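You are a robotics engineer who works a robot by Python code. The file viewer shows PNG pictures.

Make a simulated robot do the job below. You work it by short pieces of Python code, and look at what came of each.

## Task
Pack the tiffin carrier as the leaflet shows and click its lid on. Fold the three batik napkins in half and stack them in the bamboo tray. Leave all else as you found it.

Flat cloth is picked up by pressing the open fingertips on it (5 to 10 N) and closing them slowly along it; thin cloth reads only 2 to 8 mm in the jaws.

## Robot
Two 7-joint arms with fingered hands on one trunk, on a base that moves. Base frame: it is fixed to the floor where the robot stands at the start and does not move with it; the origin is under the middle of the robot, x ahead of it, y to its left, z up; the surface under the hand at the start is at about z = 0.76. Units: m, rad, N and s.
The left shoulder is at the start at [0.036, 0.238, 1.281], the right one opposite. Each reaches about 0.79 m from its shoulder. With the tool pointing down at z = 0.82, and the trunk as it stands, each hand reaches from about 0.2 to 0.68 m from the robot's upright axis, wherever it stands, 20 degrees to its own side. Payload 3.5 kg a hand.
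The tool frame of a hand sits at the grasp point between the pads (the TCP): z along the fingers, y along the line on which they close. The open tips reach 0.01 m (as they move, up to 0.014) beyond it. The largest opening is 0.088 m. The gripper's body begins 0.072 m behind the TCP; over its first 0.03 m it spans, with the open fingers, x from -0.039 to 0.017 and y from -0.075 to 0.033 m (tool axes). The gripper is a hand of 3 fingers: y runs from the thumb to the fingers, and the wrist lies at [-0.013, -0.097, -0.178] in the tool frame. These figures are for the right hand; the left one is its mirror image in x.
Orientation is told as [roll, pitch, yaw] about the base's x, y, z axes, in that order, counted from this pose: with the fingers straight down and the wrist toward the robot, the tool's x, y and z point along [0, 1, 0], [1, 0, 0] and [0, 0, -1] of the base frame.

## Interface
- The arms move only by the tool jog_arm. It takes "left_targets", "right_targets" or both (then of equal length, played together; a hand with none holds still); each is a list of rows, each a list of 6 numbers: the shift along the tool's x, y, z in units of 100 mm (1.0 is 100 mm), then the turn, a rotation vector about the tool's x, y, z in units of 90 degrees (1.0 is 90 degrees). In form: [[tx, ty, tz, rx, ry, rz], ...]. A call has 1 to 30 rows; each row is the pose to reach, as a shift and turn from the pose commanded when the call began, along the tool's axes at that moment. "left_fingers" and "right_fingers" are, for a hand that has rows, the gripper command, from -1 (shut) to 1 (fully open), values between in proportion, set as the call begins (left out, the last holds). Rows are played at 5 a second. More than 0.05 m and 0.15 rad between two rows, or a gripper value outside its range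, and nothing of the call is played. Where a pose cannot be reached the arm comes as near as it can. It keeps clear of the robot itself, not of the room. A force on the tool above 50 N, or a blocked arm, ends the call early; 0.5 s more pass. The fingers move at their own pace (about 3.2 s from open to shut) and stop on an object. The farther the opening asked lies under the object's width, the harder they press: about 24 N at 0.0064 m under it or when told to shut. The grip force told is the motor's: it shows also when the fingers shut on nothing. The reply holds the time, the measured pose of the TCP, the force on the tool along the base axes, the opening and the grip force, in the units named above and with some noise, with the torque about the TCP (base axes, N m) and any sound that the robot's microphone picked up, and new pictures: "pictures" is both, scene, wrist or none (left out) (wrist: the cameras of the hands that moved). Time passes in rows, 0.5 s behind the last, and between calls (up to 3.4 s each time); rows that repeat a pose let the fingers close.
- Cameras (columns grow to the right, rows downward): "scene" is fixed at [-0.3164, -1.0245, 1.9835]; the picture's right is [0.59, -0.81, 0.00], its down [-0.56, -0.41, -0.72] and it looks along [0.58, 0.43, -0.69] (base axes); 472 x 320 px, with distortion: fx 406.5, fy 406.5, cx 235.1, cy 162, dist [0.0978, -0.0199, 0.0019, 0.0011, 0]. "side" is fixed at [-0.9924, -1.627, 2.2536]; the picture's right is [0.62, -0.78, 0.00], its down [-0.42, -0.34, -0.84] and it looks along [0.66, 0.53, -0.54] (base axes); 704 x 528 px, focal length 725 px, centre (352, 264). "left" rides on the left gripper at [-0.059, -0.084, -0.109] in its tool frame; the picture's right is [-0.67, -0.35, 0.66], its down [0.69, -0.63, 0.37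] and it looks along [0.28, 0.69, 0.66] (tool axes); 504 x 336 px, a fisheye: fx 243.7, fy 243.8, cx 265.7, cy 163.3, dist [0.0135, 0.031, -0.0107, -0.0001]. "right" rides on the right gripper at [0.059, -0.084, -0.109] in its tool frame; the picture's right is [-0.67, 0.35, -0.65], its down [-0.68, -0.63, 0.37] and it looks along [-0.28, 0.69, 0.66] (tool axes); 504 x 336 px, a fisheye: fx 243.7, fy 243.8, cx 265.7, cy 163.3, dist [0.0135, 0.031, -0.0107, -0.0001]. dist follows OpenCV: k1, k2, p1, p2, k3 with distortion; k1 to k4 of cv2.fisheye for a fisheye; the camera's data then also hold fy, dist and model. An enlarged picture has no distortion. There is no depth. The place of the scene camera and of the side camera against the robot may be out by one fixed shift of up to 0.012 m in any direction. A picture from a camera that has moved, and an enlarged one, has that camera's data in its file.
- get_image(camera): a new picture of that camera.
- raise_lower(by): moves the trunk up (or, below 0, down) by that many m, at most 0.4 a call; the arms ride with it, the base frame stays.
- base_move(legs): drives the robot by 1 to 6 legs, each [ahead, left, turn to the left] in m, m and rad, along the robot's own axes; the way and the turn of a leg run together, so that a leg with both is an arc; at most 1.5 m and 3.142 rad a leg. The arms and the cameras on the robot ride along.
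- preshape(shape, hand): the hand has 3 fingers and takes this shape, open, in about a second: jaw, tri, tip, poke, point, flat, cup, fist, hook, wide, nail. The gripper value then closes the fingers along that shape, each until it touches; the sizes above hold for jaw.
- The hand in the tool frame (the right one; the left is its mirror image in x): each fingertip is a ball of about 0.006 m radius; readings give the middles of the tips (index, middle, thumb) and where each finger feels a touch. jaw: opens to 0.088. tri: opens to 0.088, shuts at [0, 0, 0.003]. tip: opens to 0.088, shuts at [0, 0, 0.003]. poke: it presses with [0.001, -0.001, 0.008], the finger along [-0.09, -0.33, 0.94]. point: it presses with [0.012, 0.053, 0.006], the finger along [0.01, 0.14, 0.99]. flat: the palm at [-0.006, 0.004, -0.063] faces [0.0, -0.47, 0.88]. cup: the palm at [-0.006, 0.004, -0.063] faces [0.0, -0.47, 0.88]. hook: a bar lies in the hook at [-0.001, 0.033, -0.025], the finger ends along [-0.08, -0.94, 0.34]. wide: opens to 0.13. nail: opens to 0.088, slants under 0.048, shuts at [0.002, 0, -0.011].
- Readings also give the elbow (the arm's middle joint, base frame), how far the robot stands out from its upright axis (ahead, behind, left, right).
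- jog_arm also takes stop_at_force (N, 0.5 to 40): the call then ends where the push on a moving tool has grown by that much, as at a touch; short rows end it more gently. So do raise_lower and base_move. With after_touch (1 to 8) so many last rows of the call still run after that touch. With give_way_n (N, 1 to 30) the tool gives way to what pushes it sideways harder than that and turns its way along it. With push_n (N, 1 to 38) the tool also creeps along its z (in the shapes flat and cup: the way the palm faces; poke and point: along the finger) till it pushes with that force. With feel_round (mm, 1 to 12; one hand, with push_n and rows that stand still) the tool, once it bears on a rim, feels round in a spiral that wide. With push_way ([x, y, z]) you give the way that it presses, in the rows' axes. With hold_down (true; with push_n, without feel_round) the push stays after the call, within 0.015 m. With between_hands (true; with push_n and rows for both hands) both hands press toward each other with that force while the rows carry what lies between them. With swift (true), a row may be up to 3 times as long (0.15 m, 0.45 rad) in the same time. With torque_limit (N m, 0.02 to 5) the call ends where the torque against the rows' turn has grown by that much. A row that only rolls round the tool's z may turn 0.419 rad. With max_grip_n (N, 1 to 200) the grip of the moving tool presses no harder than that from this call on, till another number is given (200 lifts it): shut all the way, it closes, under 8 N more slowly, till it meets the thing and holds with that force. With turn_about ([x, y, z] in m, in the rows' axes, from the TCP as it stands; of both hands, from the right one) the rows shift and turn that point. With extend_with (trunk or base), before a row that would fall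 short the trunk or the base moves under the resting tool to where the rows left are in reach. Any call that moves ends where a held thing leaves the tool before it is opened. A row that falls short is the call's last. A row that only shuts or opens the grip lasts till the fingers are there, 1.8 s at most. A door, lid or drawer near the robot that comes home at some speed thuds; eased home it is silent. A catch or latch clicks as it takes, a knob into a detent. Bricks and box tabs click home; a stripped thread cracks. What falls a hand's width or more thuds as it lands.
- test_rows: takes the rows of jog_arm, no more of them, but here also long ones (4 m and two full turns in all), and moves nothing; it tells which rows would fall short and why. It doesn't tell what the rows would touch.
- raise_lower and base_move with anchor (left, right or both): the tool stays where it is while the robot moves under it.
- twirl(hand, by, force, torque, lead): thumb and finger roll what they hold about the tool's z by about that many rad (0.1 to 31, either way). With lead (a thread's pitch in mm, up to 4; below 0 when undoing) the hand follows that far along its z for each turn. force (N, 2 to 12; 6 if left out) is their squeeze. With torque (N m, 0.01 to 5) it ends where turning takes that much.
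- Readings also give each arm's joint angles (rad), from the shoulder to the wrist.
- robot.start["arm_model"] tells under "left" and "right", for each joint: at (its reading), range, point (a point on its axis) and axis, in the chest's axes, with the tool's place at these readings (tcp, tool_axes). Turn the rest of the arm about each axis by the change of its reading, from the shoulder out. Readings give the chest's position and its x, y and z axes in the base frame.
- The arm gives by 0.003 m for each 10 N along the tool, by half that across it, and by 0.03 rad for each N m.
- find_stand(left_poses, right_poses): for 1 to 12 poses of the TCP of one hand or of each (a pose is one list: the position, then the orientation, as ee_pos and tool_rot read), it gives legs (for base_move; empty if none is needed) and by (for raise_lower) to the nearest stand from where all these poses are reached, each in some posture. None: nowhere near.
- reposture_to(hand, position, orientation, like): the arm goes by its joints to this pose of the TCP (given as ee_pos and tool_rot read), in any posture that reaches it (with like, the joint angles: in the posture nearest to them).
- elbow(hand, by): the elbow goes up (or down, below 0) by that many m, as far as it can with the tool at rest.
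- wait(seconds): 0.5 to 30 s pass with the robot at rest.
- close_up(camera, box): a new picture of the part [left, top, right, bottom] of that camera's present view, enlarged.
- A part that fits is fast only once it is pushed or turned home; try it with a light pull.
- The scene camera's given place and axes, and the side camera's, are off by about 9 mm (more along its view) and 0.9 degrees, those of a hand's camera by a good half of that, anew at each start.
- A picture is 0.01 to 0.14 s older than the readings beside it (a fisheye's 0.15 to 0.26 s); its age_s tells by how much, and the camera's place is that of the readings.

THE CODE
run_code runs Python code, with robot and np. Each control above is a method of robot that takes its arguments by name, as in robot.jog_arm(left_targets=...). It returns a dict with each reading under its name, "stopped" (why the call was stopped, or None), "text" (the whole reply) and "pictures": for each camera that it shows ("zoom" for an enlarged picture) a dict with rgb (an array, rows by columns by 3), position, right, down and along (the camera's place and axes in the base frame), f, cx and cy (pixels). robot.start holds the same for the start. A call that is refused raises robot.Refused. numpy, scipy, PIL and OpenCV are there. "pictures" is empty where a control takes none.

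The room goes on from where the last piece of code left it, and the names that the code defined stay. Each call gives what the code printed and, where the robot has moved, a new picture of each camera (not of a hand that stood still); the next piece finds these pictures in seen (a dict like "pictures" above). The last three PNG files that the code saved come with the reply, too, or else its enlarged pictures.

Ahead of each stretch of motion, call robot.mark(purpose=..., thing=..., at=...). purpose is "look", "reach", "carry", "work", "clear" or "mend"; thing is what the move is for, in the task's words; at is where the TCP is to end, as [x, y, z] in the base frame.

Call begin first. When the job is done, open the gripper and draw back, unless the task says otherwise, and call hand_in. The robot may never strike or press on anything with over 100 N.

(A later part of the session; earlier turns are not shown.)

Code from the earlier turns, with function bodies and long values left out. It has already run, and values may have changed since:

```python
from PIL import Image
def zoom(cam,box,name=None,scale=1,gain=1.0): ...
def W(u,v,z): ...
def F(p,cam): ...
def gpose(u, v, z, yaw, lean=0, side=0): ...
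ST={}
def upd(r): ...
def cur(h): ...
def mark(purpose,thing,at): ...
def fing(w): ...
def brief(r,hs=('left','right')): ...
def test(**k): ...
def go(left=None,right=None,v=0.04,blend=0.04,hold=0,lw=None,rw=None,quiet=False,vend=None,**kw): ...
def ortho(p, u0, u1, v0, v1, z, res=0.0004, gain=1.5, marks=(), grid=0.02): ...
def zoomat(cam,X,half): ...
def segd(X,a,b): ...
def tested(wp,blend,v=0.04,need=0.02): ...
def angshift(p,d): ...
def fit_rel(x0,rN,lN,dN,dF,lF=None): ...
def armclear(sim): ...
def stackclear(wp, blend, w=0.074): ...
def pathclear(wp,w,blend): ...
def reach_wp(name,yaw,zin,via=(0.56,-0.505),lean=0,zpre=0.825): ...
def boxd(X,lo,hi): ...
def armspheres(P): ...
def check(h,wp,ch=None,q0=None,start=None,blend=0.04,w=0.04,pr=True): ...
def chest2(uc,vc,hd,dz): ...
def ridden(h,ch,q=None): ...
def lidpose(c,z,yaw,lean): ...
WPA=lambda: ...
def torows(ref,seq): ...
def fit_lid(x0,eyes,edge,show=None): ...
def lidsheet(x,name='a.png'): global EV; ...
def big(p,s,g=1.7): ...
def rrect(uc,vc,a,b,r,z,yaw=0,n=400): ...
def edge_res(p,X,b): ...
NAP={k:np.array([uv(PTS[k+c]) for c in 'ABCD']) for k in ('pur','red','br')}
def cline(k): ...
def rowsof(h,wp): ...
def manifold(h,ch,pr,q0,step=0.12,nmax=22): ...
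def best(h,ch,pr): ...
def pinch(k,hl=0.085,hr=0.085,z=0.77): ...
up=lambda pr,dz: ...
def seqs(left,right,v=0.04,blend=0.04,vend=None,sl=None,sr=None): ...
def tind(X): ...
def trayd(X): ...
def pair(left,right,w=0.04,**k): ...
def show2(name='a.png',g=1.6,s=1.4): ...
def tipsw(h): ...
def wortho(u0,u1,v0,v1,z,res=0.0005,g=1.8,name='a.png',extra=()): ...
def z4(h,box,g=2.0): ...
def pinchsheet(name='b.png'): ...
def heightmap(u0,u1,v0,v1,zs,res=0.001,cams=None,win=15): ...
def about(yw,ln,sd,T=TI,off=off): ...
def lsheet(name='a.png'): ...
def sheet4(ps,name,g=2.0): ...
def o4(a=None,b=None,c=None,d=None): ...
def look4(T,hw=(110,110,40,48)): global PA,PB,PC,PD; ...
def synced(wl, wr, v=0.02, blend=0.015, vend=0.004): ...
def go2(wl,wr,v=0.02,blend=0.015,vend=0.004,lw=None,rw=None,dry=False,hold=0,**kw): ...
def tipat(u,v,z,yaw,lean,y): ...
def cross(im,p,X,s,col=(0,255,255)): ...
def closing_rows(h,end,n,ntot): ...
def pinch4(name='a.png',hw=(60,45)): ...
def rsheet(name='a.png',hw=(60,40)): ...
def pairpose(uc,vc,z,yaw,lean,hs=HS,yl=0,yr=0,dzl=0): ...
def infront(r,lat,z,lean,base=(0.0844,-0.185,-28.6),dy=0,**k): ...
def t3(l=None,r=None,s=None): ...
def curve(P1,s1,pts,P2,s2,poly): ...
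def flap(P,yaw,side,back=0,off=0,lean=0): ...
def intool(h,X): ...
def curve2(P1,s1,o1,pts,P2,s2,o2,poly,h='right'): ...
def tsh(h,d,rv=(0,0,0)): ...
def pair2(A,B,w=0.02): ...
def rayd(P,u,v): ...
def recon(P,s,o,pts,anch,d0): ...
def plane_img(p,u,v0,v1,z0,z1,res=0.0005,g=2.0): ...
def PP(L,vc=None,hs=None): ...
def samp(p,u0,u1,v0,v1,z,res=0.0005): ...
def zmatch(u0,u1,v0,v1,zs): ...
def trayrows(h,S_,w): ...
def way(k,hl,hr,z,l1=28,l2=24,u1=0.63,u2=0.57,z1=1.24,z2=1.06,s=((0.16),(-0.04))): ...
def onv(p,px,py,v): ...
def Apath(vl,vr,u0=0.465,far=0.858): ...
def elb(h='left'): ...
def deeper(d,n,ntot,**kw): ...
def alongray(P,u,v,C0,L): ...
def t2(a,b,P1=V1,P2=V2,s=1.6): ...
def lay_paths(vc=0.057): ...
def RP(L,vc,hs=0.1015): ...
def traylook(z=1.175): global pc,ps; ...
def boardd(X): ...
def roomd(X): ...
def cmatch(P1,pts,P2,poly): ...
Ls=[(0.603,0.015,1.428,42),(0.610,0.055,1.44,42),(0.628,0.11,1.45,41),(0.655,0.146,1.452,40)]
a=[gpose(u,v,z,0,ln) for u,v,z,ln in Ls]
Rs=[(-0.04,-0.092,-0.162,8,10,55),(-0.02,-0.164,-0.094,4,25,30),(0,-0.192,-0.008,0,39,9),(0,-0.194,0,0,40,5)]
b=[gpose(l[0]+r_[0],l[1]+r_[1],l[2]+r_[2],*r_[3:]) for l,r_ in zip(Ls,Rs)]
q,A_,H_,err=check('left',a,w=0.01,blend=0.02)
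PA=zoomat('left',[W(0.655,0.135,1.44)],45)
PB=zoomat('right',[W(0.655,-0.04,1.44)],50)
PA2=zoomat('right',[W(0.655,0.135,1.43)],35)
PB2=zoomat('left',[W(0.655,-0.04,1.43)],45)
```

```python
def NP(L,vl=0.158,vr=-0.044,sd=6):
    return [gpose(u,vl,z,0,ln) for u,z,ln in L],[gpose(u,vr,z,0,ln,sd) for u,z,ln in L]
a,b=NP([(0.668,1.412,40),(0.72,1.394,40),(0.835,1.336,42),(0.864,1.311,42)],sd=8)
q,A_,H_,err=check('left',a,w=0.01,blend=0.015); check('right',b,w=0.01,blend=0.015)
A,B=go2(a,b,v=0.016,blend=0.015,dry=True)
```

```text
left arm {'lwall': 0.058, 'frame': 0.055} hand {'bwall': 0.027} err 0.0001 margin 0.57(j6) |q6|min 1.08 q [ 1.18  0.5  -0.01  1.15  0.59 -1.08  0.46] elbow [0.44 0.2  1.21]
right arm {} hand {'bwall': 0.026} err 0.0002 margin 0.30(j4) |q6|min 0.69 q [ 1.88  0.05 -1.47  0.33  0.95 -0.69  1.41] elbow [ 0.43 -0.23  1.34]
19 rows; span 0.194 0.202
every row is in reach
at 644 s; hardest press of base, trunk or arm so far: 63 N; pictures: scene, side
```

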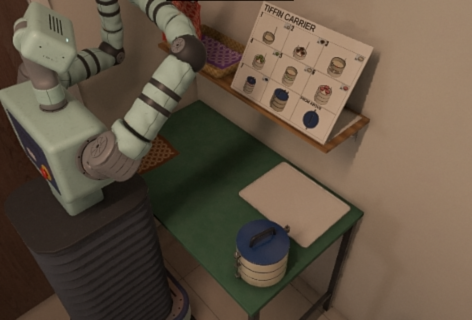

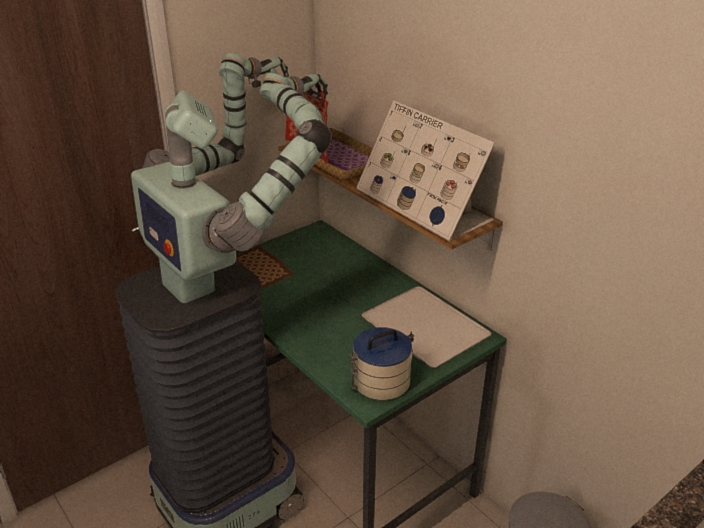

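```python
a,b=NP([(0.668,1.412,40),(0.72,1.394,41),(0.835,1.336,44),(0.864,1.311,45)],sd=10)
q,A_,H_,err=check('left',a,w=0.01,blend=0.015); check('right',b,w=0.01,blend=0.015)
mark('work','red batik napkin',a[-1][0])
go2(a,b,v=0.016,blend=0.015)
traylook(1.170)
PA=zoomat('left',[W(0.84,0.1,1.25)],150); PB=zoomat('right',[W(0.84,0.02,1.25)],150)
Image.fromarray(np.hstack([big(PA,1.4,2.2),big(PB,1.4,2.2)])).save('a.png')
```

```text
left arm {'lwall': 0.057, 'frame': 0.054} hand {'bwall': 0.027} err 0.0001 margin 0.57(j6) |q6|min 1.02 q [ 1.15  0.5  -0.01  1.18  0.55 -1.02  0.46] elbow [0.44 0.2  1.2 ]
right arm {} hand {'bwall': 0.026} err 0.0001 margin 0.48(j4) |q6|min 0.70 q [ 1.86  0.14 -1.5   0.51  0.79 -0.7   1.63] elbow [ 0.44 -0.26  1.35]
t 649.2 stopped: None
  left [0.8634 0.1575 1.3103] yaw,lean,side [-0.3 45.  -0. ] F [ 0.2 -0.2 -1.5] T [-0.19 -0.29 -0.19] open 0.0 grip 11.6 elbow [0.44 0.2  1.2 ] q [ 1.14  0.5   0.    1.2   0.56 -1.03  0.45]
  right [ 0.8648 -0.0454  1.3118] yaw,lean,side [-0.1 44.9  9.8] F [ 0.9  2.1 -0.5] T [-0.22  0.12 -0.08] open 0.0 grip 12.1 elbow [ 0.44 -0.26  1.35] q [ 1.86  0.15 -1.5   0.54  0.8  -0.73  1.64]
  > left joints allow a turn about the tool's z of: [1.047, -1.571]
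  > right joints allow a turn about the tool's z of: [0.175, -0.349]
  > hardest press of base, trunk or arm so far: 63 N
  > stops so far: 1
at 649 s; hardest press of base, trunk or arm so far: 63 N; pictures: scene, right, left, side, b.png, c.png, a.png
```

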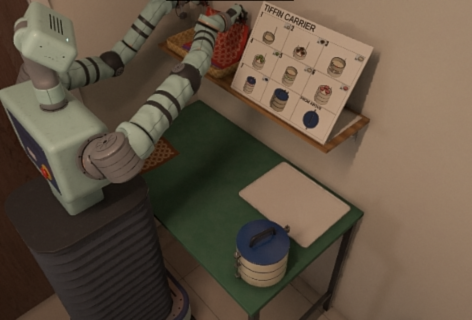

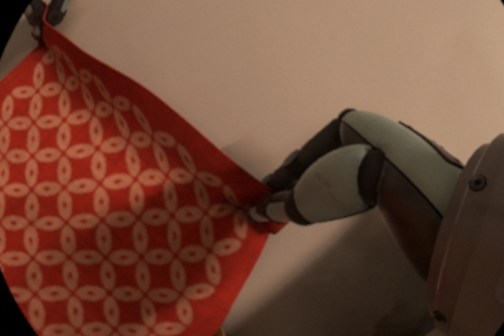

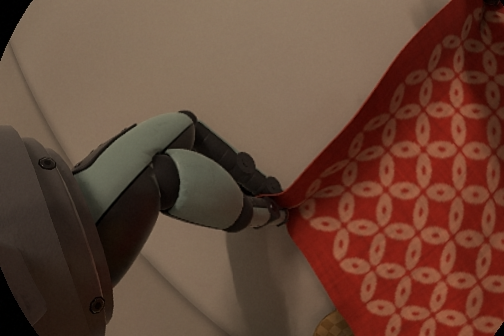

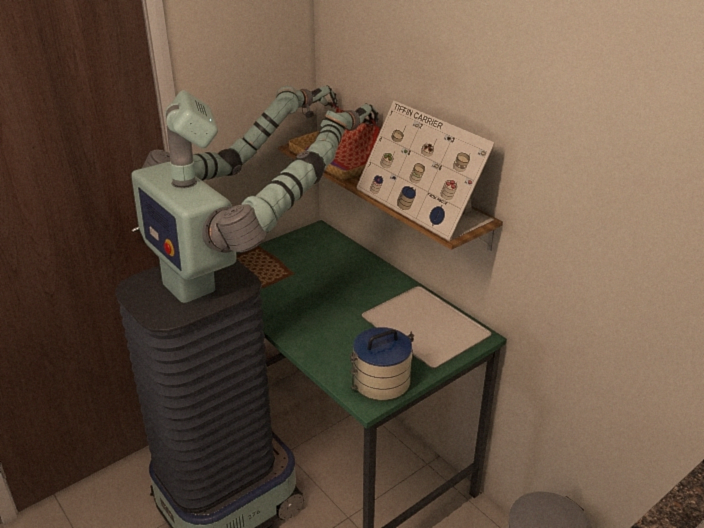

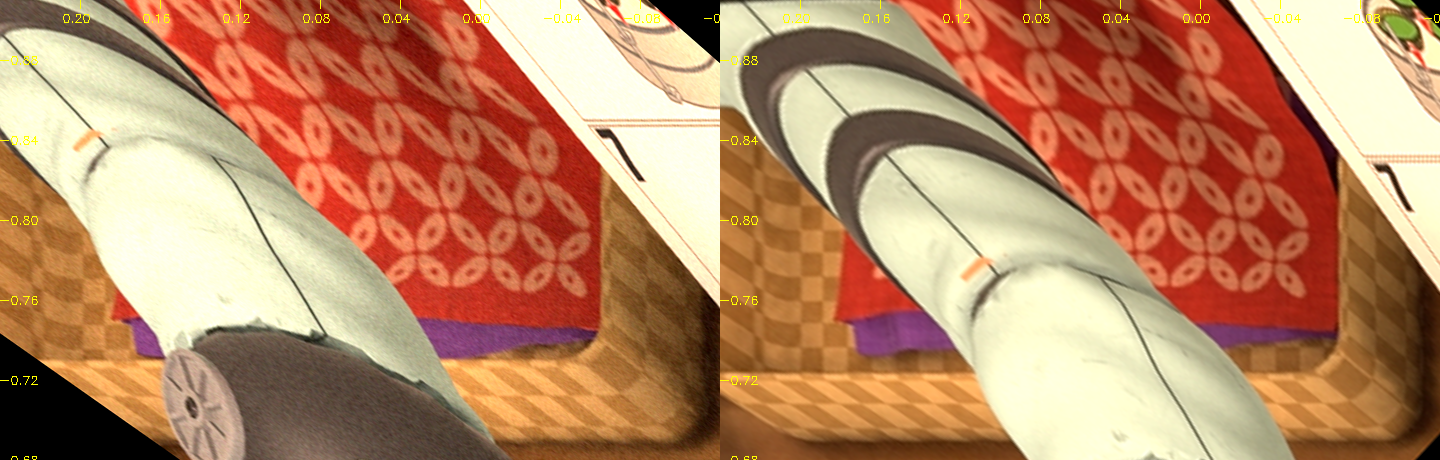

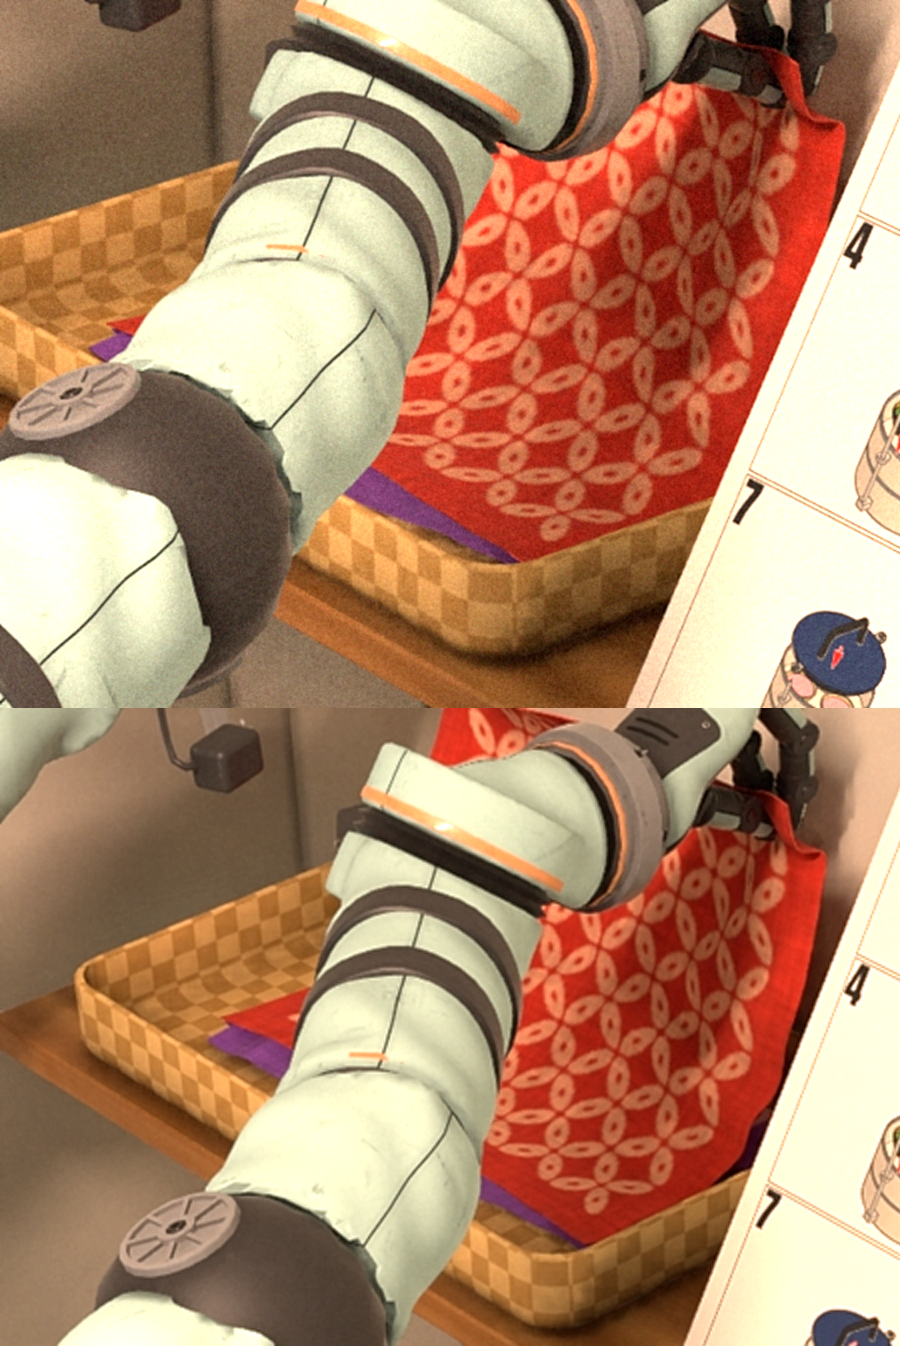

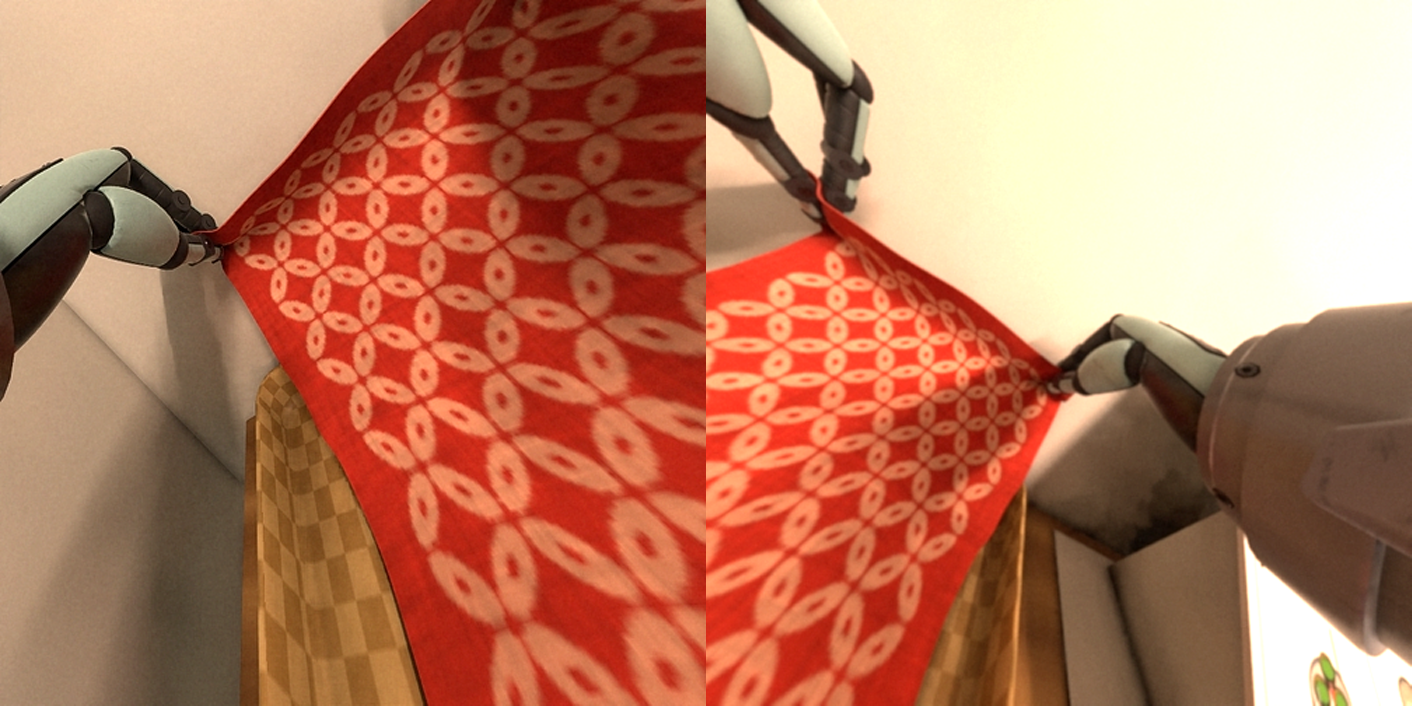

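```python
a,b=NP([(0.866,1.283,44),(0.860,1.262,41),(0.830,1.244,36),(0.801,1.220,30),(0.788,1.197,26)],vl=0.160,vr=-0.044,sd=9)
q,A_,H_,err=check('left',a,w=0.01,blend=0.008); check('right',b,w=0.01,blend=0.008)
A,B=go2(a,b,v=0.011,blend=0.008,dry=True)
mark('work','red batik napkin',a[-1][0])
go2(a,b,v=0.011,blend=0.008)
traylook(1.172); wortho(0.70,0.91,-0.12,0.24,1.175)
```

```text
left arm {'lwall': 0.061, 'frame': 0.048} hand {'bwall': 0.026, 'shelf': 0.02} err 0.0001 margin 0.85(j2) |q6|min 1.00 q [ 0.9   0.45  0.05  1.5   0.73 -1.51  0.61] elbow [0.41 0.21 1.13]
right arm {} hand {'bwall': 0.024, 'shelf': 0.02} err 0.0001 margin 0.48(j4) |q6|min 0.72 q [ 1.75  0.33 -1.47  1.05  1.02 -1.1   1.8 ] elbow [ 0.46 -0.32  1.33]
16 rows; span 0.203 0.204
every row is in reach
t 653.0 stopped: None
  left [0.7872 0.16   1.1967] yaw,lean,side [ 0.1 25.9  0. ] F [-0.6 -1.5  0.9] T [-0.14 -0.07 -0.03] open 0.0 grip 12.2 elbow [0.4  0.21 1.13] q [ 0.9   0.46  0.06  1.51  0.74 -1.52  0.62]
  right [ 0.7869 -0.0442  1.1959] yaw,lean,side [-0.2 26.5  9.1] F [1.4 2.5 1.3] T [-0.3   0.39  0.17] open 0.0 grip 12.0 elbow [ 0.46 -0.32  1.33] q [ 1.74  0.33 -1.46  1.07  1.   -1.12  1.82]
  > left joints allow a turn about the tool's z of: [1.571, -2.094]
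  > right joints allow a turn about the tool's z of: [0.698, -0.698]
  > hardest press of base, trunk or arm so far: 63 N
  > stops so far: 1
at 653 s; hardest press of base, trunk or arm so far: 63 N; pictures: scene, right, left, side, b.png, c.png, a.png
```

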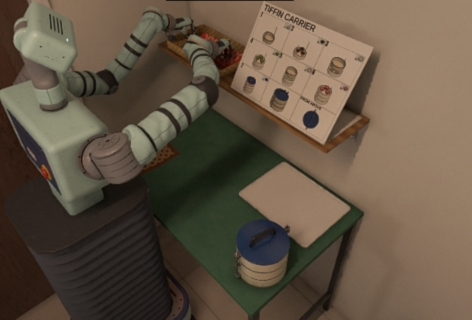

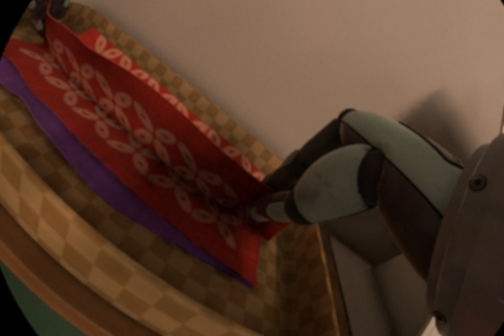

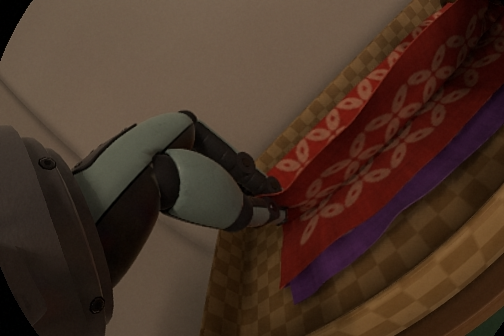

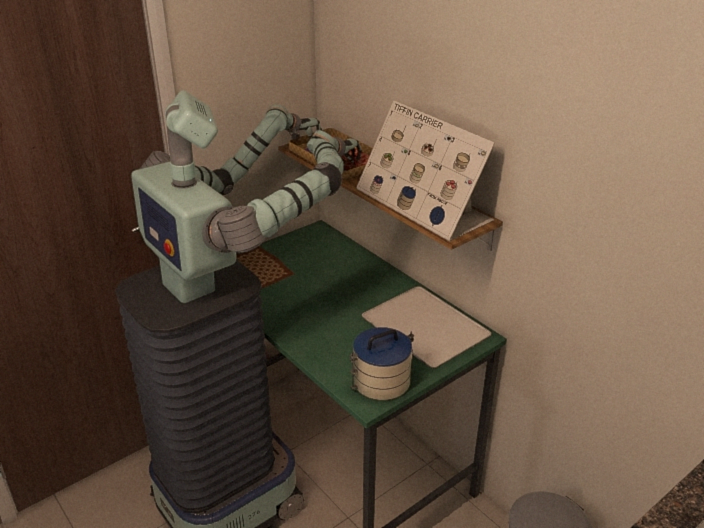

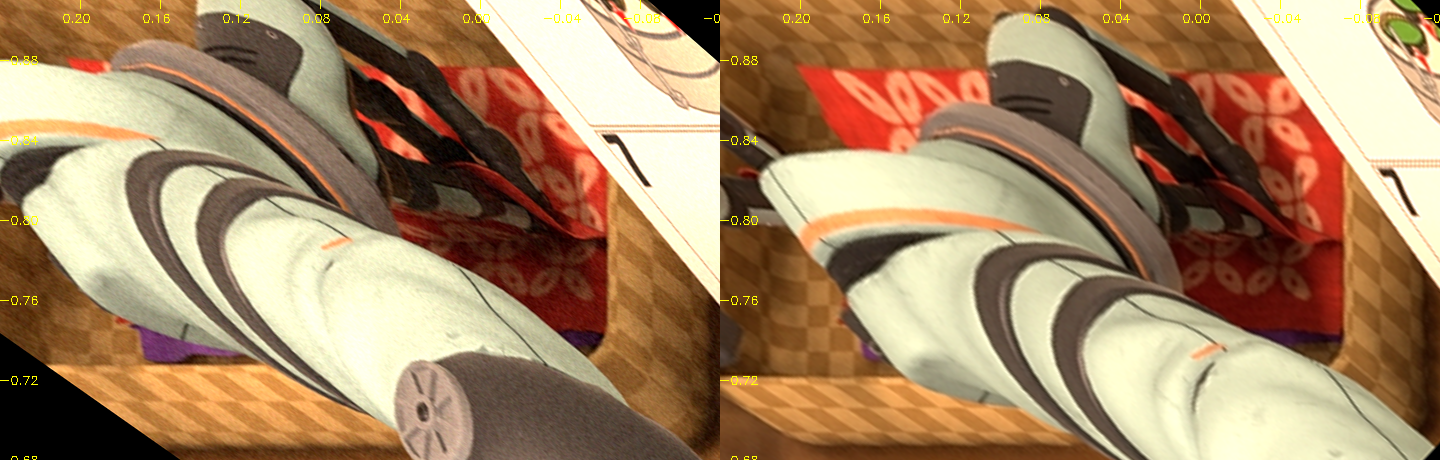

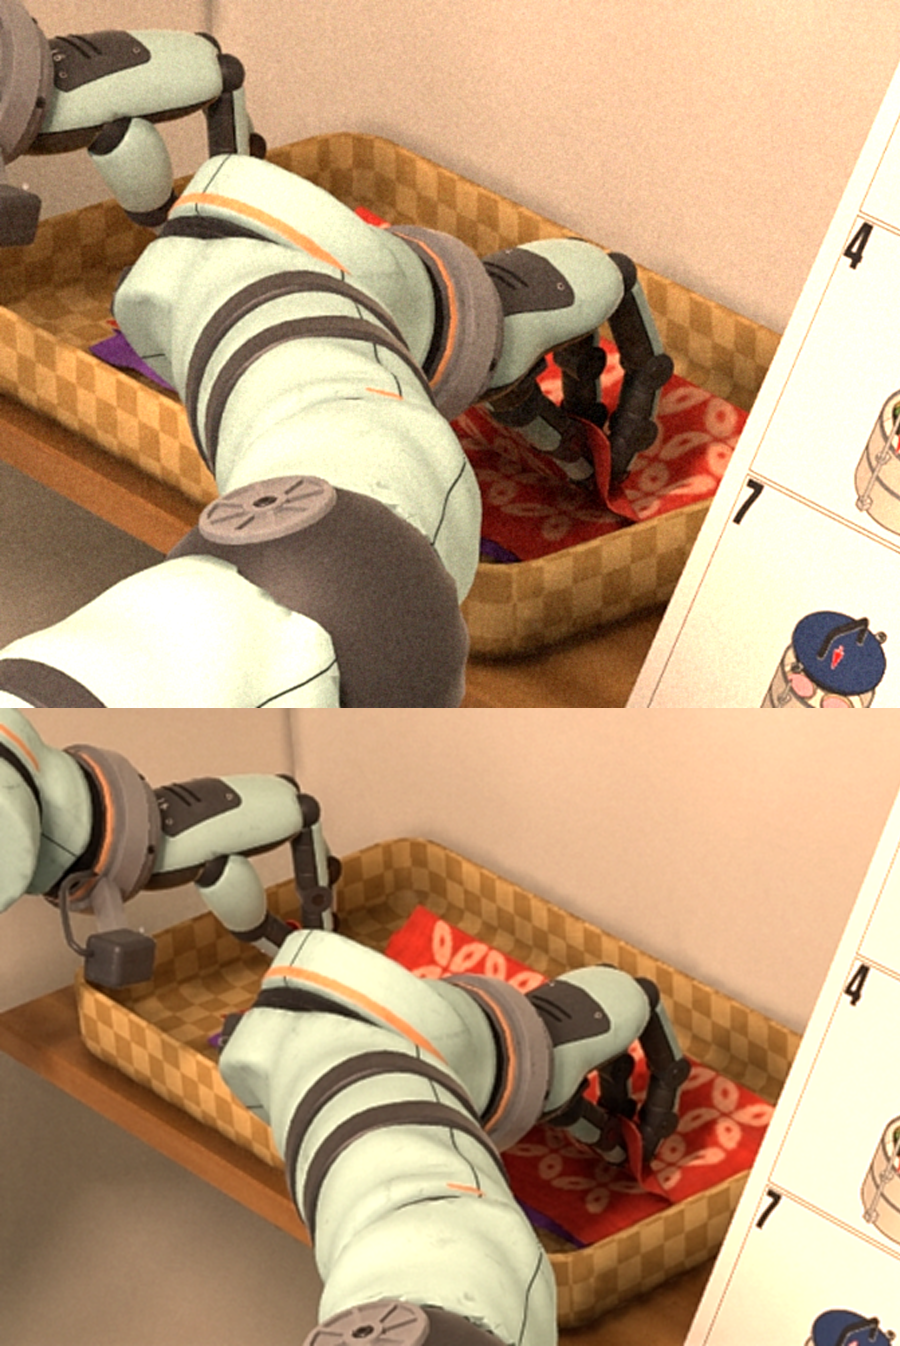

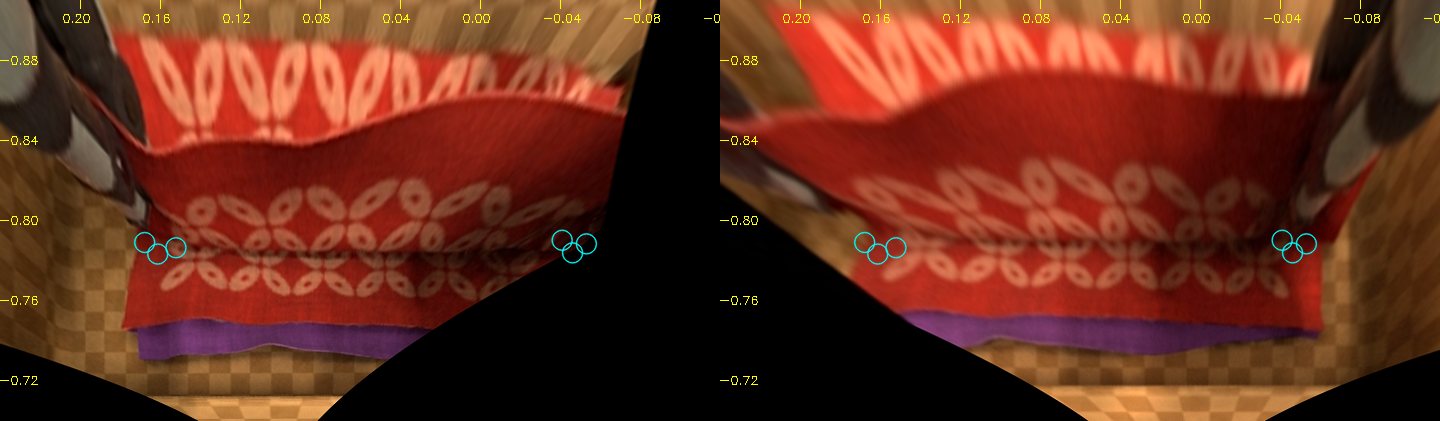

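```python
Ls=[(0.785,1.196,25),(0.781,1.195,24),(0.775,1.193,22),(0.767,1.191,19),(0.758,1.190,16),(0.749,1.190,13),(0.742,1.192,11),(0.737,1.199,11),(0.733,1.213,12),(0.729,1.232,14),(0.724,1.250,16),(0.720,1.262,18),(0.718,1.266,19)]
A=[gpose(u,0.160,z,0,ln) for u,z,ln in Ls]; B=[gpose(u,-0.044,z,0,ln,9) for u,z,ln in Ls]
print(trayrows('left',A,0.02),trayrows('right',B,0.02))
check('left',A,w=0.02,blend=0.003); check('right',B,w=0.02,blend=0.003)
print(robot.test_rows(left_targets=torows(cur('left'),A),right_targets=torows(cur('right'),B))['text'].split('\n')[0])
```

```text
[0.035 0.032 0.029 0.024 0.019 0.015 0.011 0.011 0.015 0.027 0.043 0.053 0.057] [0.034 0.031 0.028 0.023 0.018 0.014 0.009 0.009 0.014 0.027 0.042 0.053 0.057]
left arm {'lwall': 0.062, 'frame': 0.049} hand {'shelf': 0.014} err 0.0002 margin 0.72(j6) |q6|min 1.56 q [ 1.01  0.44  0.17  1.7   1.03 -2.14  0.87] elbow [0.42 0.2  1.16]
right arm {} hand {'shelf': 0.014} err 0.0001 margin 0.73(j2) |q6|min 1.11 q [ 1.88  0.46 -1.38  1.31  1.35 -1.39  1.85] elbow [ 0.45 -0.34  1.39]
every row is in reach
at 653 s; hardest press of base, trunk or arm so far: 63 N; pictures: scene, side
```

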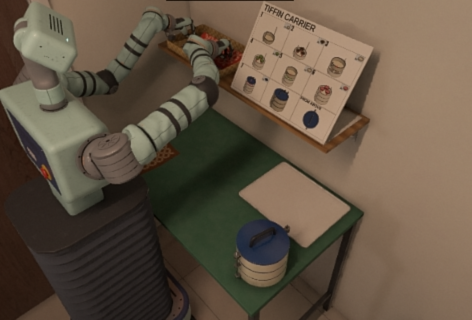

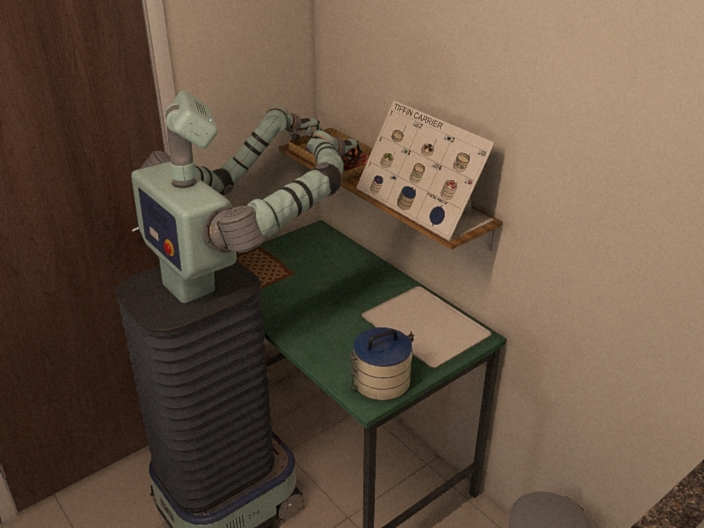

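```python
A=[cur('left')]+A; B=[cur('right')]+B
mark('clear','red batik napkin',A[-1][0])
r=upd(robot.jog_arm(left_targets=torows(cur('left'),A),right_targets=torows(cur('right'),B),left_fingers=fing(0.022),right_fingers=fing(0.022))); brief(r)
traylook(1.172); wortho(0.68,0.91,-0.12,0.24,1.172)
```

```text
t 657.7 stopped: None
  left [0.7179 0.1602 1.2666] yaw,lean,side [ 0.1 18.8  0.2] F [-0.6  2.2 -0.2] T [-0.22 -0.21 -0.33] open 0.0238 grip 0.1 elbow [0.42 0.2  1.16] q [ 1.01  0.44  0.18  1.7   1.04 -2.15  0.87]
  right [ 0.7186 -0.0425  1.2672] yaw,lean,side [ 0.2 18.5  9.1] F [ 0.7 -0.4 -1.1] T [-0.07 -0.07 -0.14] open 0.0225 grip 0.0 elbow [ 0.44 -0.34  1.39] q [ 1.9   0.46 -1.39  1.3   1.38 -1.37  1.84]
  > left joints allow a turn about the tool's z of: [2.094, -1.745]
  > right joints allow a turn about the tool's z of: [0.873, -1.745]
  > hardest press of base, trunk or arm so far: 63 N
  > stops so far: 1
at 658 s; hardest press of base, trunk or arm so far: 63 N; pictures: scene, right, left, side, b.png, c.png, a.png
```

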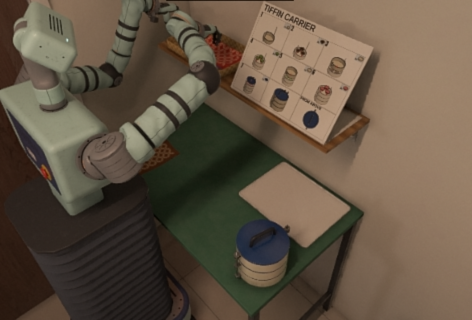

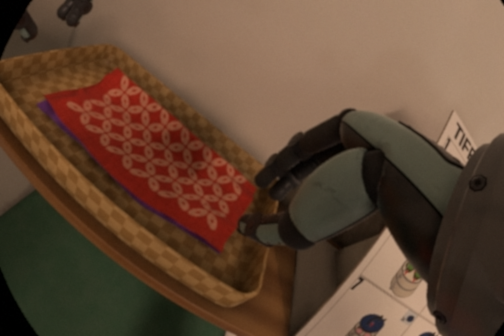

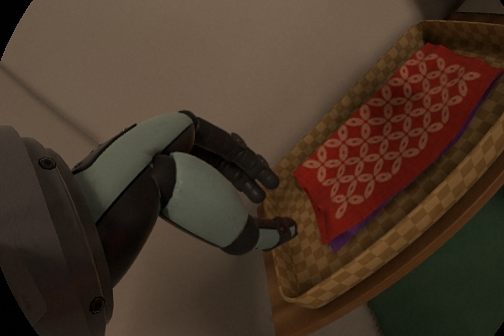

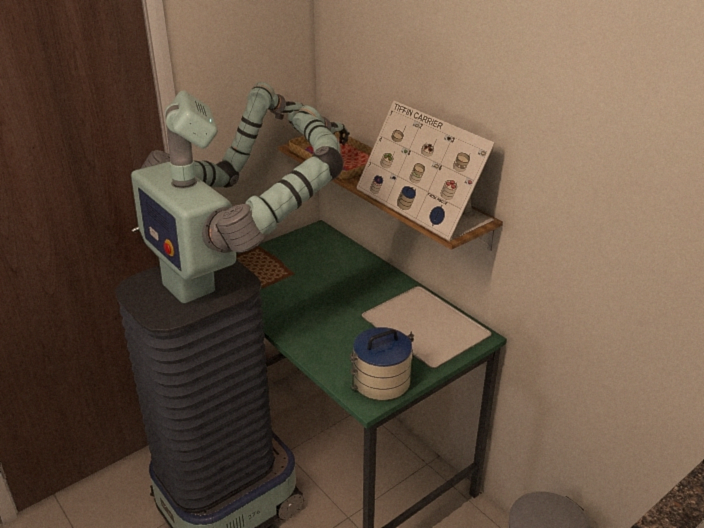

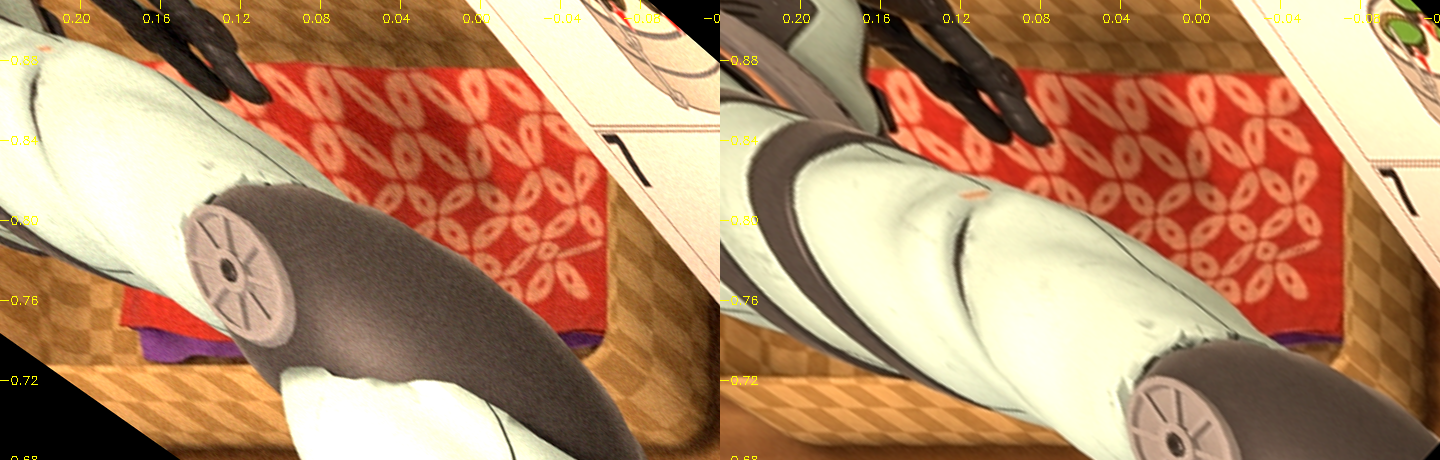

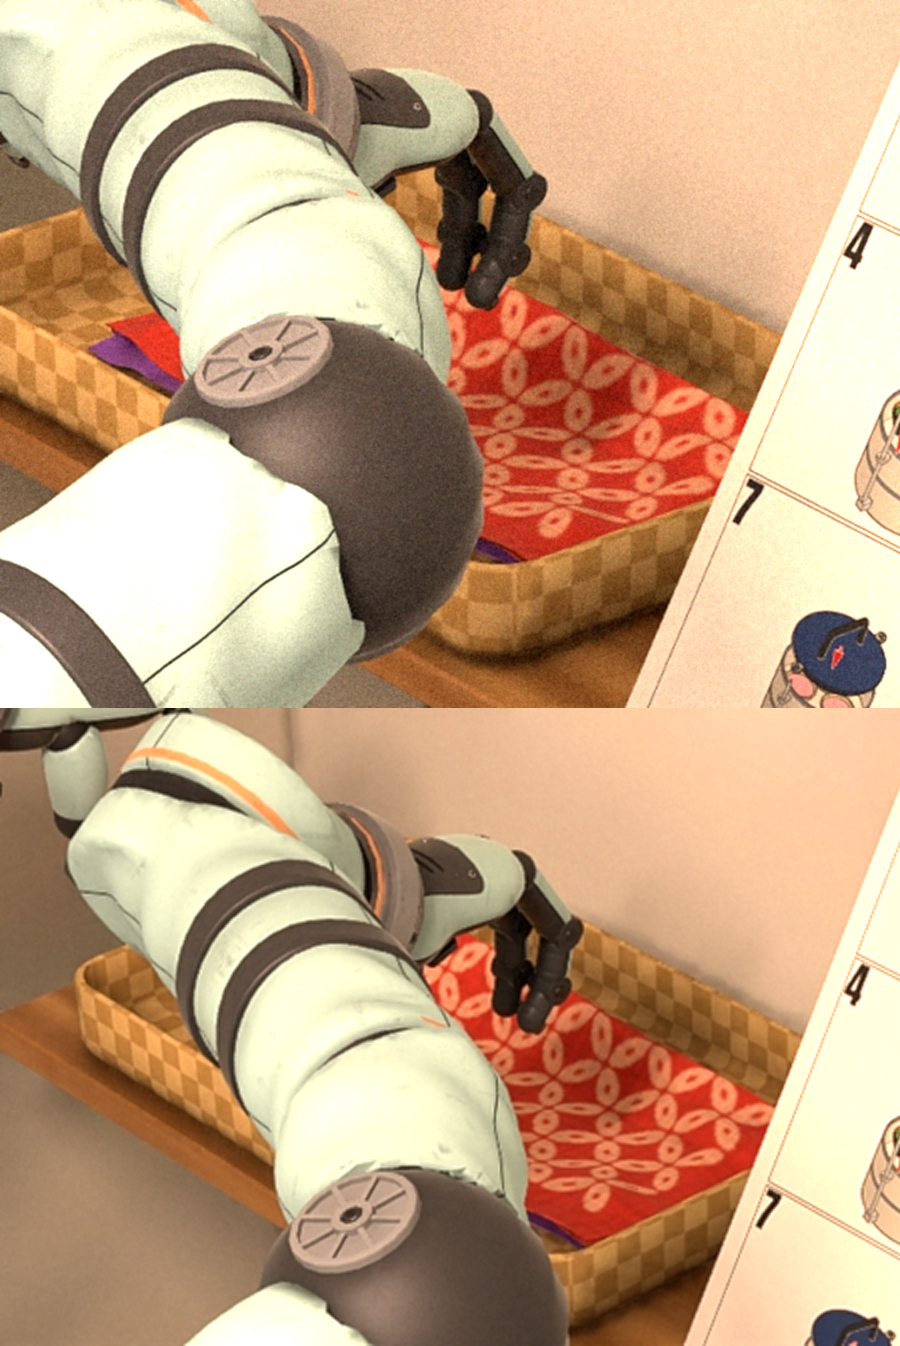

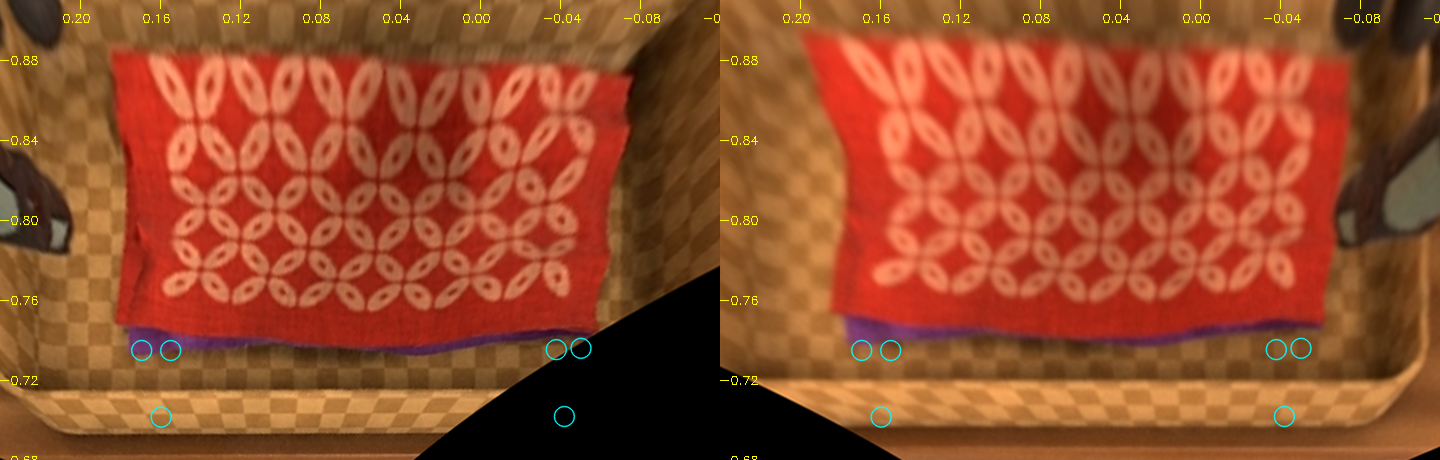

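```python
print(NAP['br']); print(cline('br'))
pc=F(zoom('scene',[120,115,200,185]),'scene'); ps=F(zoom('side',[230,235,310,300]),'side')
Image.fromarray(np.hstack([ortho(p,0.30,0.64,0.0,0.34,0.761,0.0006,2.5,grid=0.04) for p in (pc,ps)])).save('a.png')
c,dd=cline('br'); y0=-np.degrees(np.arcsin(dd[0])); print(y0)
for yw,sd,ln in ((0,0,1),(0,15,1),(0,25,1),(0,35,1),(20,15,1)):
    e=gpose(c[0],0.082,0.772,y0+yw,ln,sd)
    wp=[gpose(0.63,-0.05,1.24,0,26,12),gpose(0.56,-0.02,1.05,0,22,sd*0.7),gpose(0.49,0.06,0.86,y0+yw,8,sd),e]
    print(yw,sd,end=' '); check('right',wp,w=0.088); test(right=wp)
```

```text
[[0.5889 0.2988 0.7608]
 [0.5857 0.0518 0.7607]
 [0.3373 0.0599 0.7611]
 [0.3402 0.3047 0.7612]]
(array([0.463 , 0.1788, 0.7609]), array([0.0123, 0.9999, 0.0005]))
-0.7036228008234046
0 0 right arm {} hand {'shelf': 0.034, 'table': 0.002} err 0.0671 margin 0.01(j2) |q6|min 1.31 q [ 1.02 -0.39 -1.84  0.6   0.85 -1.31  2.24] elbow [ 0.33 -0.19  1.1 ]
19 rows; right hand would fall short: row 15, 16, 17, 18, 19 (row 15: the arm would meet the robot's body; short by 0.009 m and 0.017 rad; no clear posture reaches the last pose from here; it does with the base 0.071 m ahead and 0.071 to the left; it does with the tool turned by [0.506, -0.122, 0.017] rad about the base axes; with extend_with the robot looks for a place from which the rows are in reach)
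right fingertips at the last pose, as now bent (base frame): [[0.489, -0.017, 0.768], [0.486, -0.031, 0.768], [0.455, -0.014, 0.768]]
0 15 right arm {} hand {'shelf': 0.033, 'table': 0.001} err 0.0002 margin 0.08(j2) |q6|min 1.14 q [ 1.13 -0.32 -1.99  0.9   0.74 -1.14  2.6 ] elbow [ 0.36 -0.2   1.11]
19 rows; right hand would fall short: row 18, 19 (row 18: the arm would meet the robot's body; short by 0.007 m and 0.017 rad; the last pose is in reach with the trunk moved by -0.05 m; with extend_with the robot looks for a place from which the rows are in reach)
right fingertips at the last pose, as now bent (base frame): [[0.49, -0.016, 0.769], [0.487, -0.03, 0.766], [0.455, -0.014, 0.768]]
0 25 right arm {} hand {'shelf': 0.033, 'table': -0.001} err 0.0001 margin 0.15(j7) |q6|min 1.05 q [ 1.09 -0.23 -1.99  1.    0.5  -1.05  2.78] elbow [ 0.37 -0.23  1.11]
19 rows; every row is in reach
right fingertips at the last pose, as now bent (base frame): [[0.49, -0.016, 0.77], [0.487, -0.029, 0.764], [0.455, -0.013, 0.768]]
0 35 right arm {} hand {'shelf': 0.032, 'table': -0.002} err 0.0001 margin 0.04(j7) |q6|min 0.96 q [ 1.02 -0.16 -1.97  1.04  0.21 -0.96  2.96] elbow [ 0.37 -0.25  1.09]
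19 rows; every row is in reach
right fingertips at the last pose, as now bent (base frame): [[0.49, -0.016, 0.771], [0.487, -0.027, 0.763], [0.455, -0.013, 0.769]]
20 15 right arm {} hand {'shelf': 0.033, 'table': 0.001} err 0.0002 margin 0.17(j2) |q6|min 0.82 q [ 1.2  -0.23 -2.05  0.99  0.59 -0.82  2.36] elbow [ 0.38 -0.22  1.13]
19 rows; every row is in reach
right fingertips at the last pose, as now bent (base frame): [[0.488, -0.01, 0.769], [0.49, -0.024, 0.766], [0.455, -0.02, 0.768]]
at 658 s; hardest press of base, trunk or arm so far: 63 N; pictures: scene, side, a.png
```

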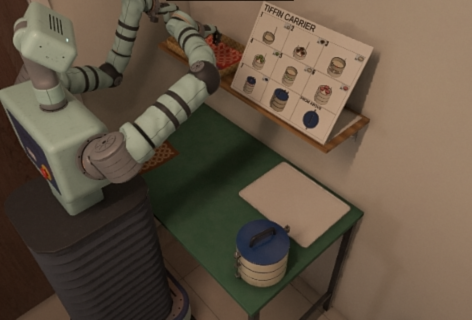

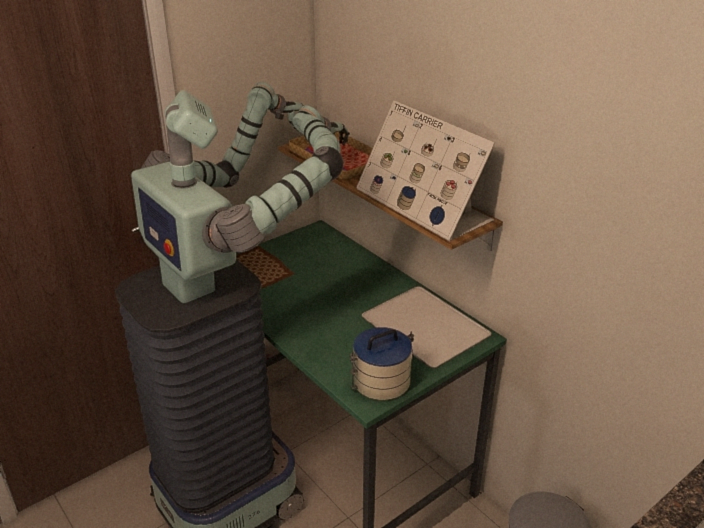

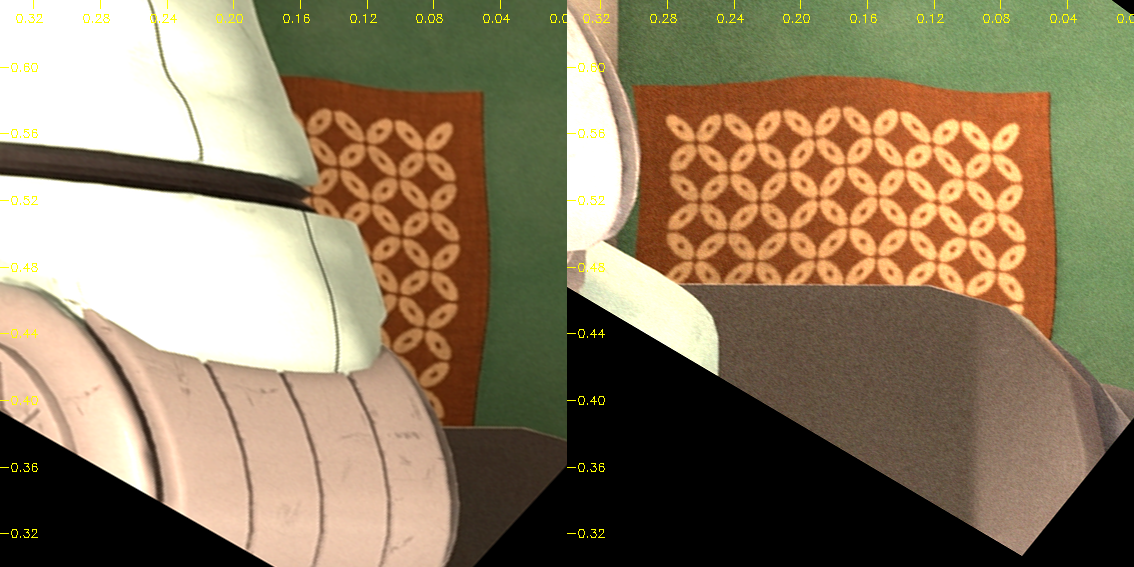

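```python
e=gpose(0.464,0.080,0.795,y0,3,25)
wp=[gpose(0.63,-0.045,1.245,0,26,12),gpose(0.56,-0.02,1.05,0,22,18),gpose(0.485,0.06,0.87,y0,8,25),e]
check('right',wp,w=0.066); test(right=wp)
mark('reach','brown batik napkin',e[0])
go(right=wp,v=0.04,blend=0.05,rw=0.066,vend=0.005)
print(tipsw('right'))
pr=F(robot.get_image(camera='right')['pictures']['right'],'right'); pz=zoomat('right',[W(0.463,0.13,0.76)],160)
pc=F(zoom('scene',[120,115,200,185]),'scene'); ps=F(zoom('side',[230,235,310,300]),'side')
mk=[(t[0],t[1],0.006) for t in tipsw('right')]
Image.fromarray(np.vstack([np.hstack([ortho(p,0.30,0.64,0.0,0.34,0.761,0.0006,2.5,mk,grid=0.04) for p in pp]) for pp in ((pr,pz),(pc,ps))])).save('a.png')
```

```text
right arm {} hand {'shelf': 0.042, 'table': 0.024} err 0.0001 margin 0.14(j7) |q6|min 1.16 q [ 1.13 -0.19 -1.96  1.12  0.52 -1.16  2.82] elbow [ 0.38 -0.24  1.12]
19 rows; every row is in reach
right fingertips at the last pose, as now bent (base frame): [[0.49, -0.018, 0.794], [0.488, -0.031, 0.788], [0.456, -0.016, 0.791]]
t 662.8 stopped: None
  right [0.4661 0.0786 0.7934] yaw,lean,side [-0.8  3.1 25. ] F [ 1.7 -0.4  0.3] T [0.03 0.03 0.03] open 0.0657 grip 0.0 elbow [ 0.34 -0.27  1.06] q [ 0.83 -0.13 -1.6   1.12  0.26 -1.19  2.46]
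  > right joints allow a turn about the tool's z of: [0.175, -1.047]
  > hardest press of base, trunk or arm so far: 63 N
  > stops so far: 1
[[0.5041 0.0835 0.7934]
 [0.5052 0.0716 0.7888]
 [0.4264 0.0795 0.79  ]]
at 663 s; hardest press of base, trunk or arm so far: 63 N; pictures: scene, right, side, a.png
```

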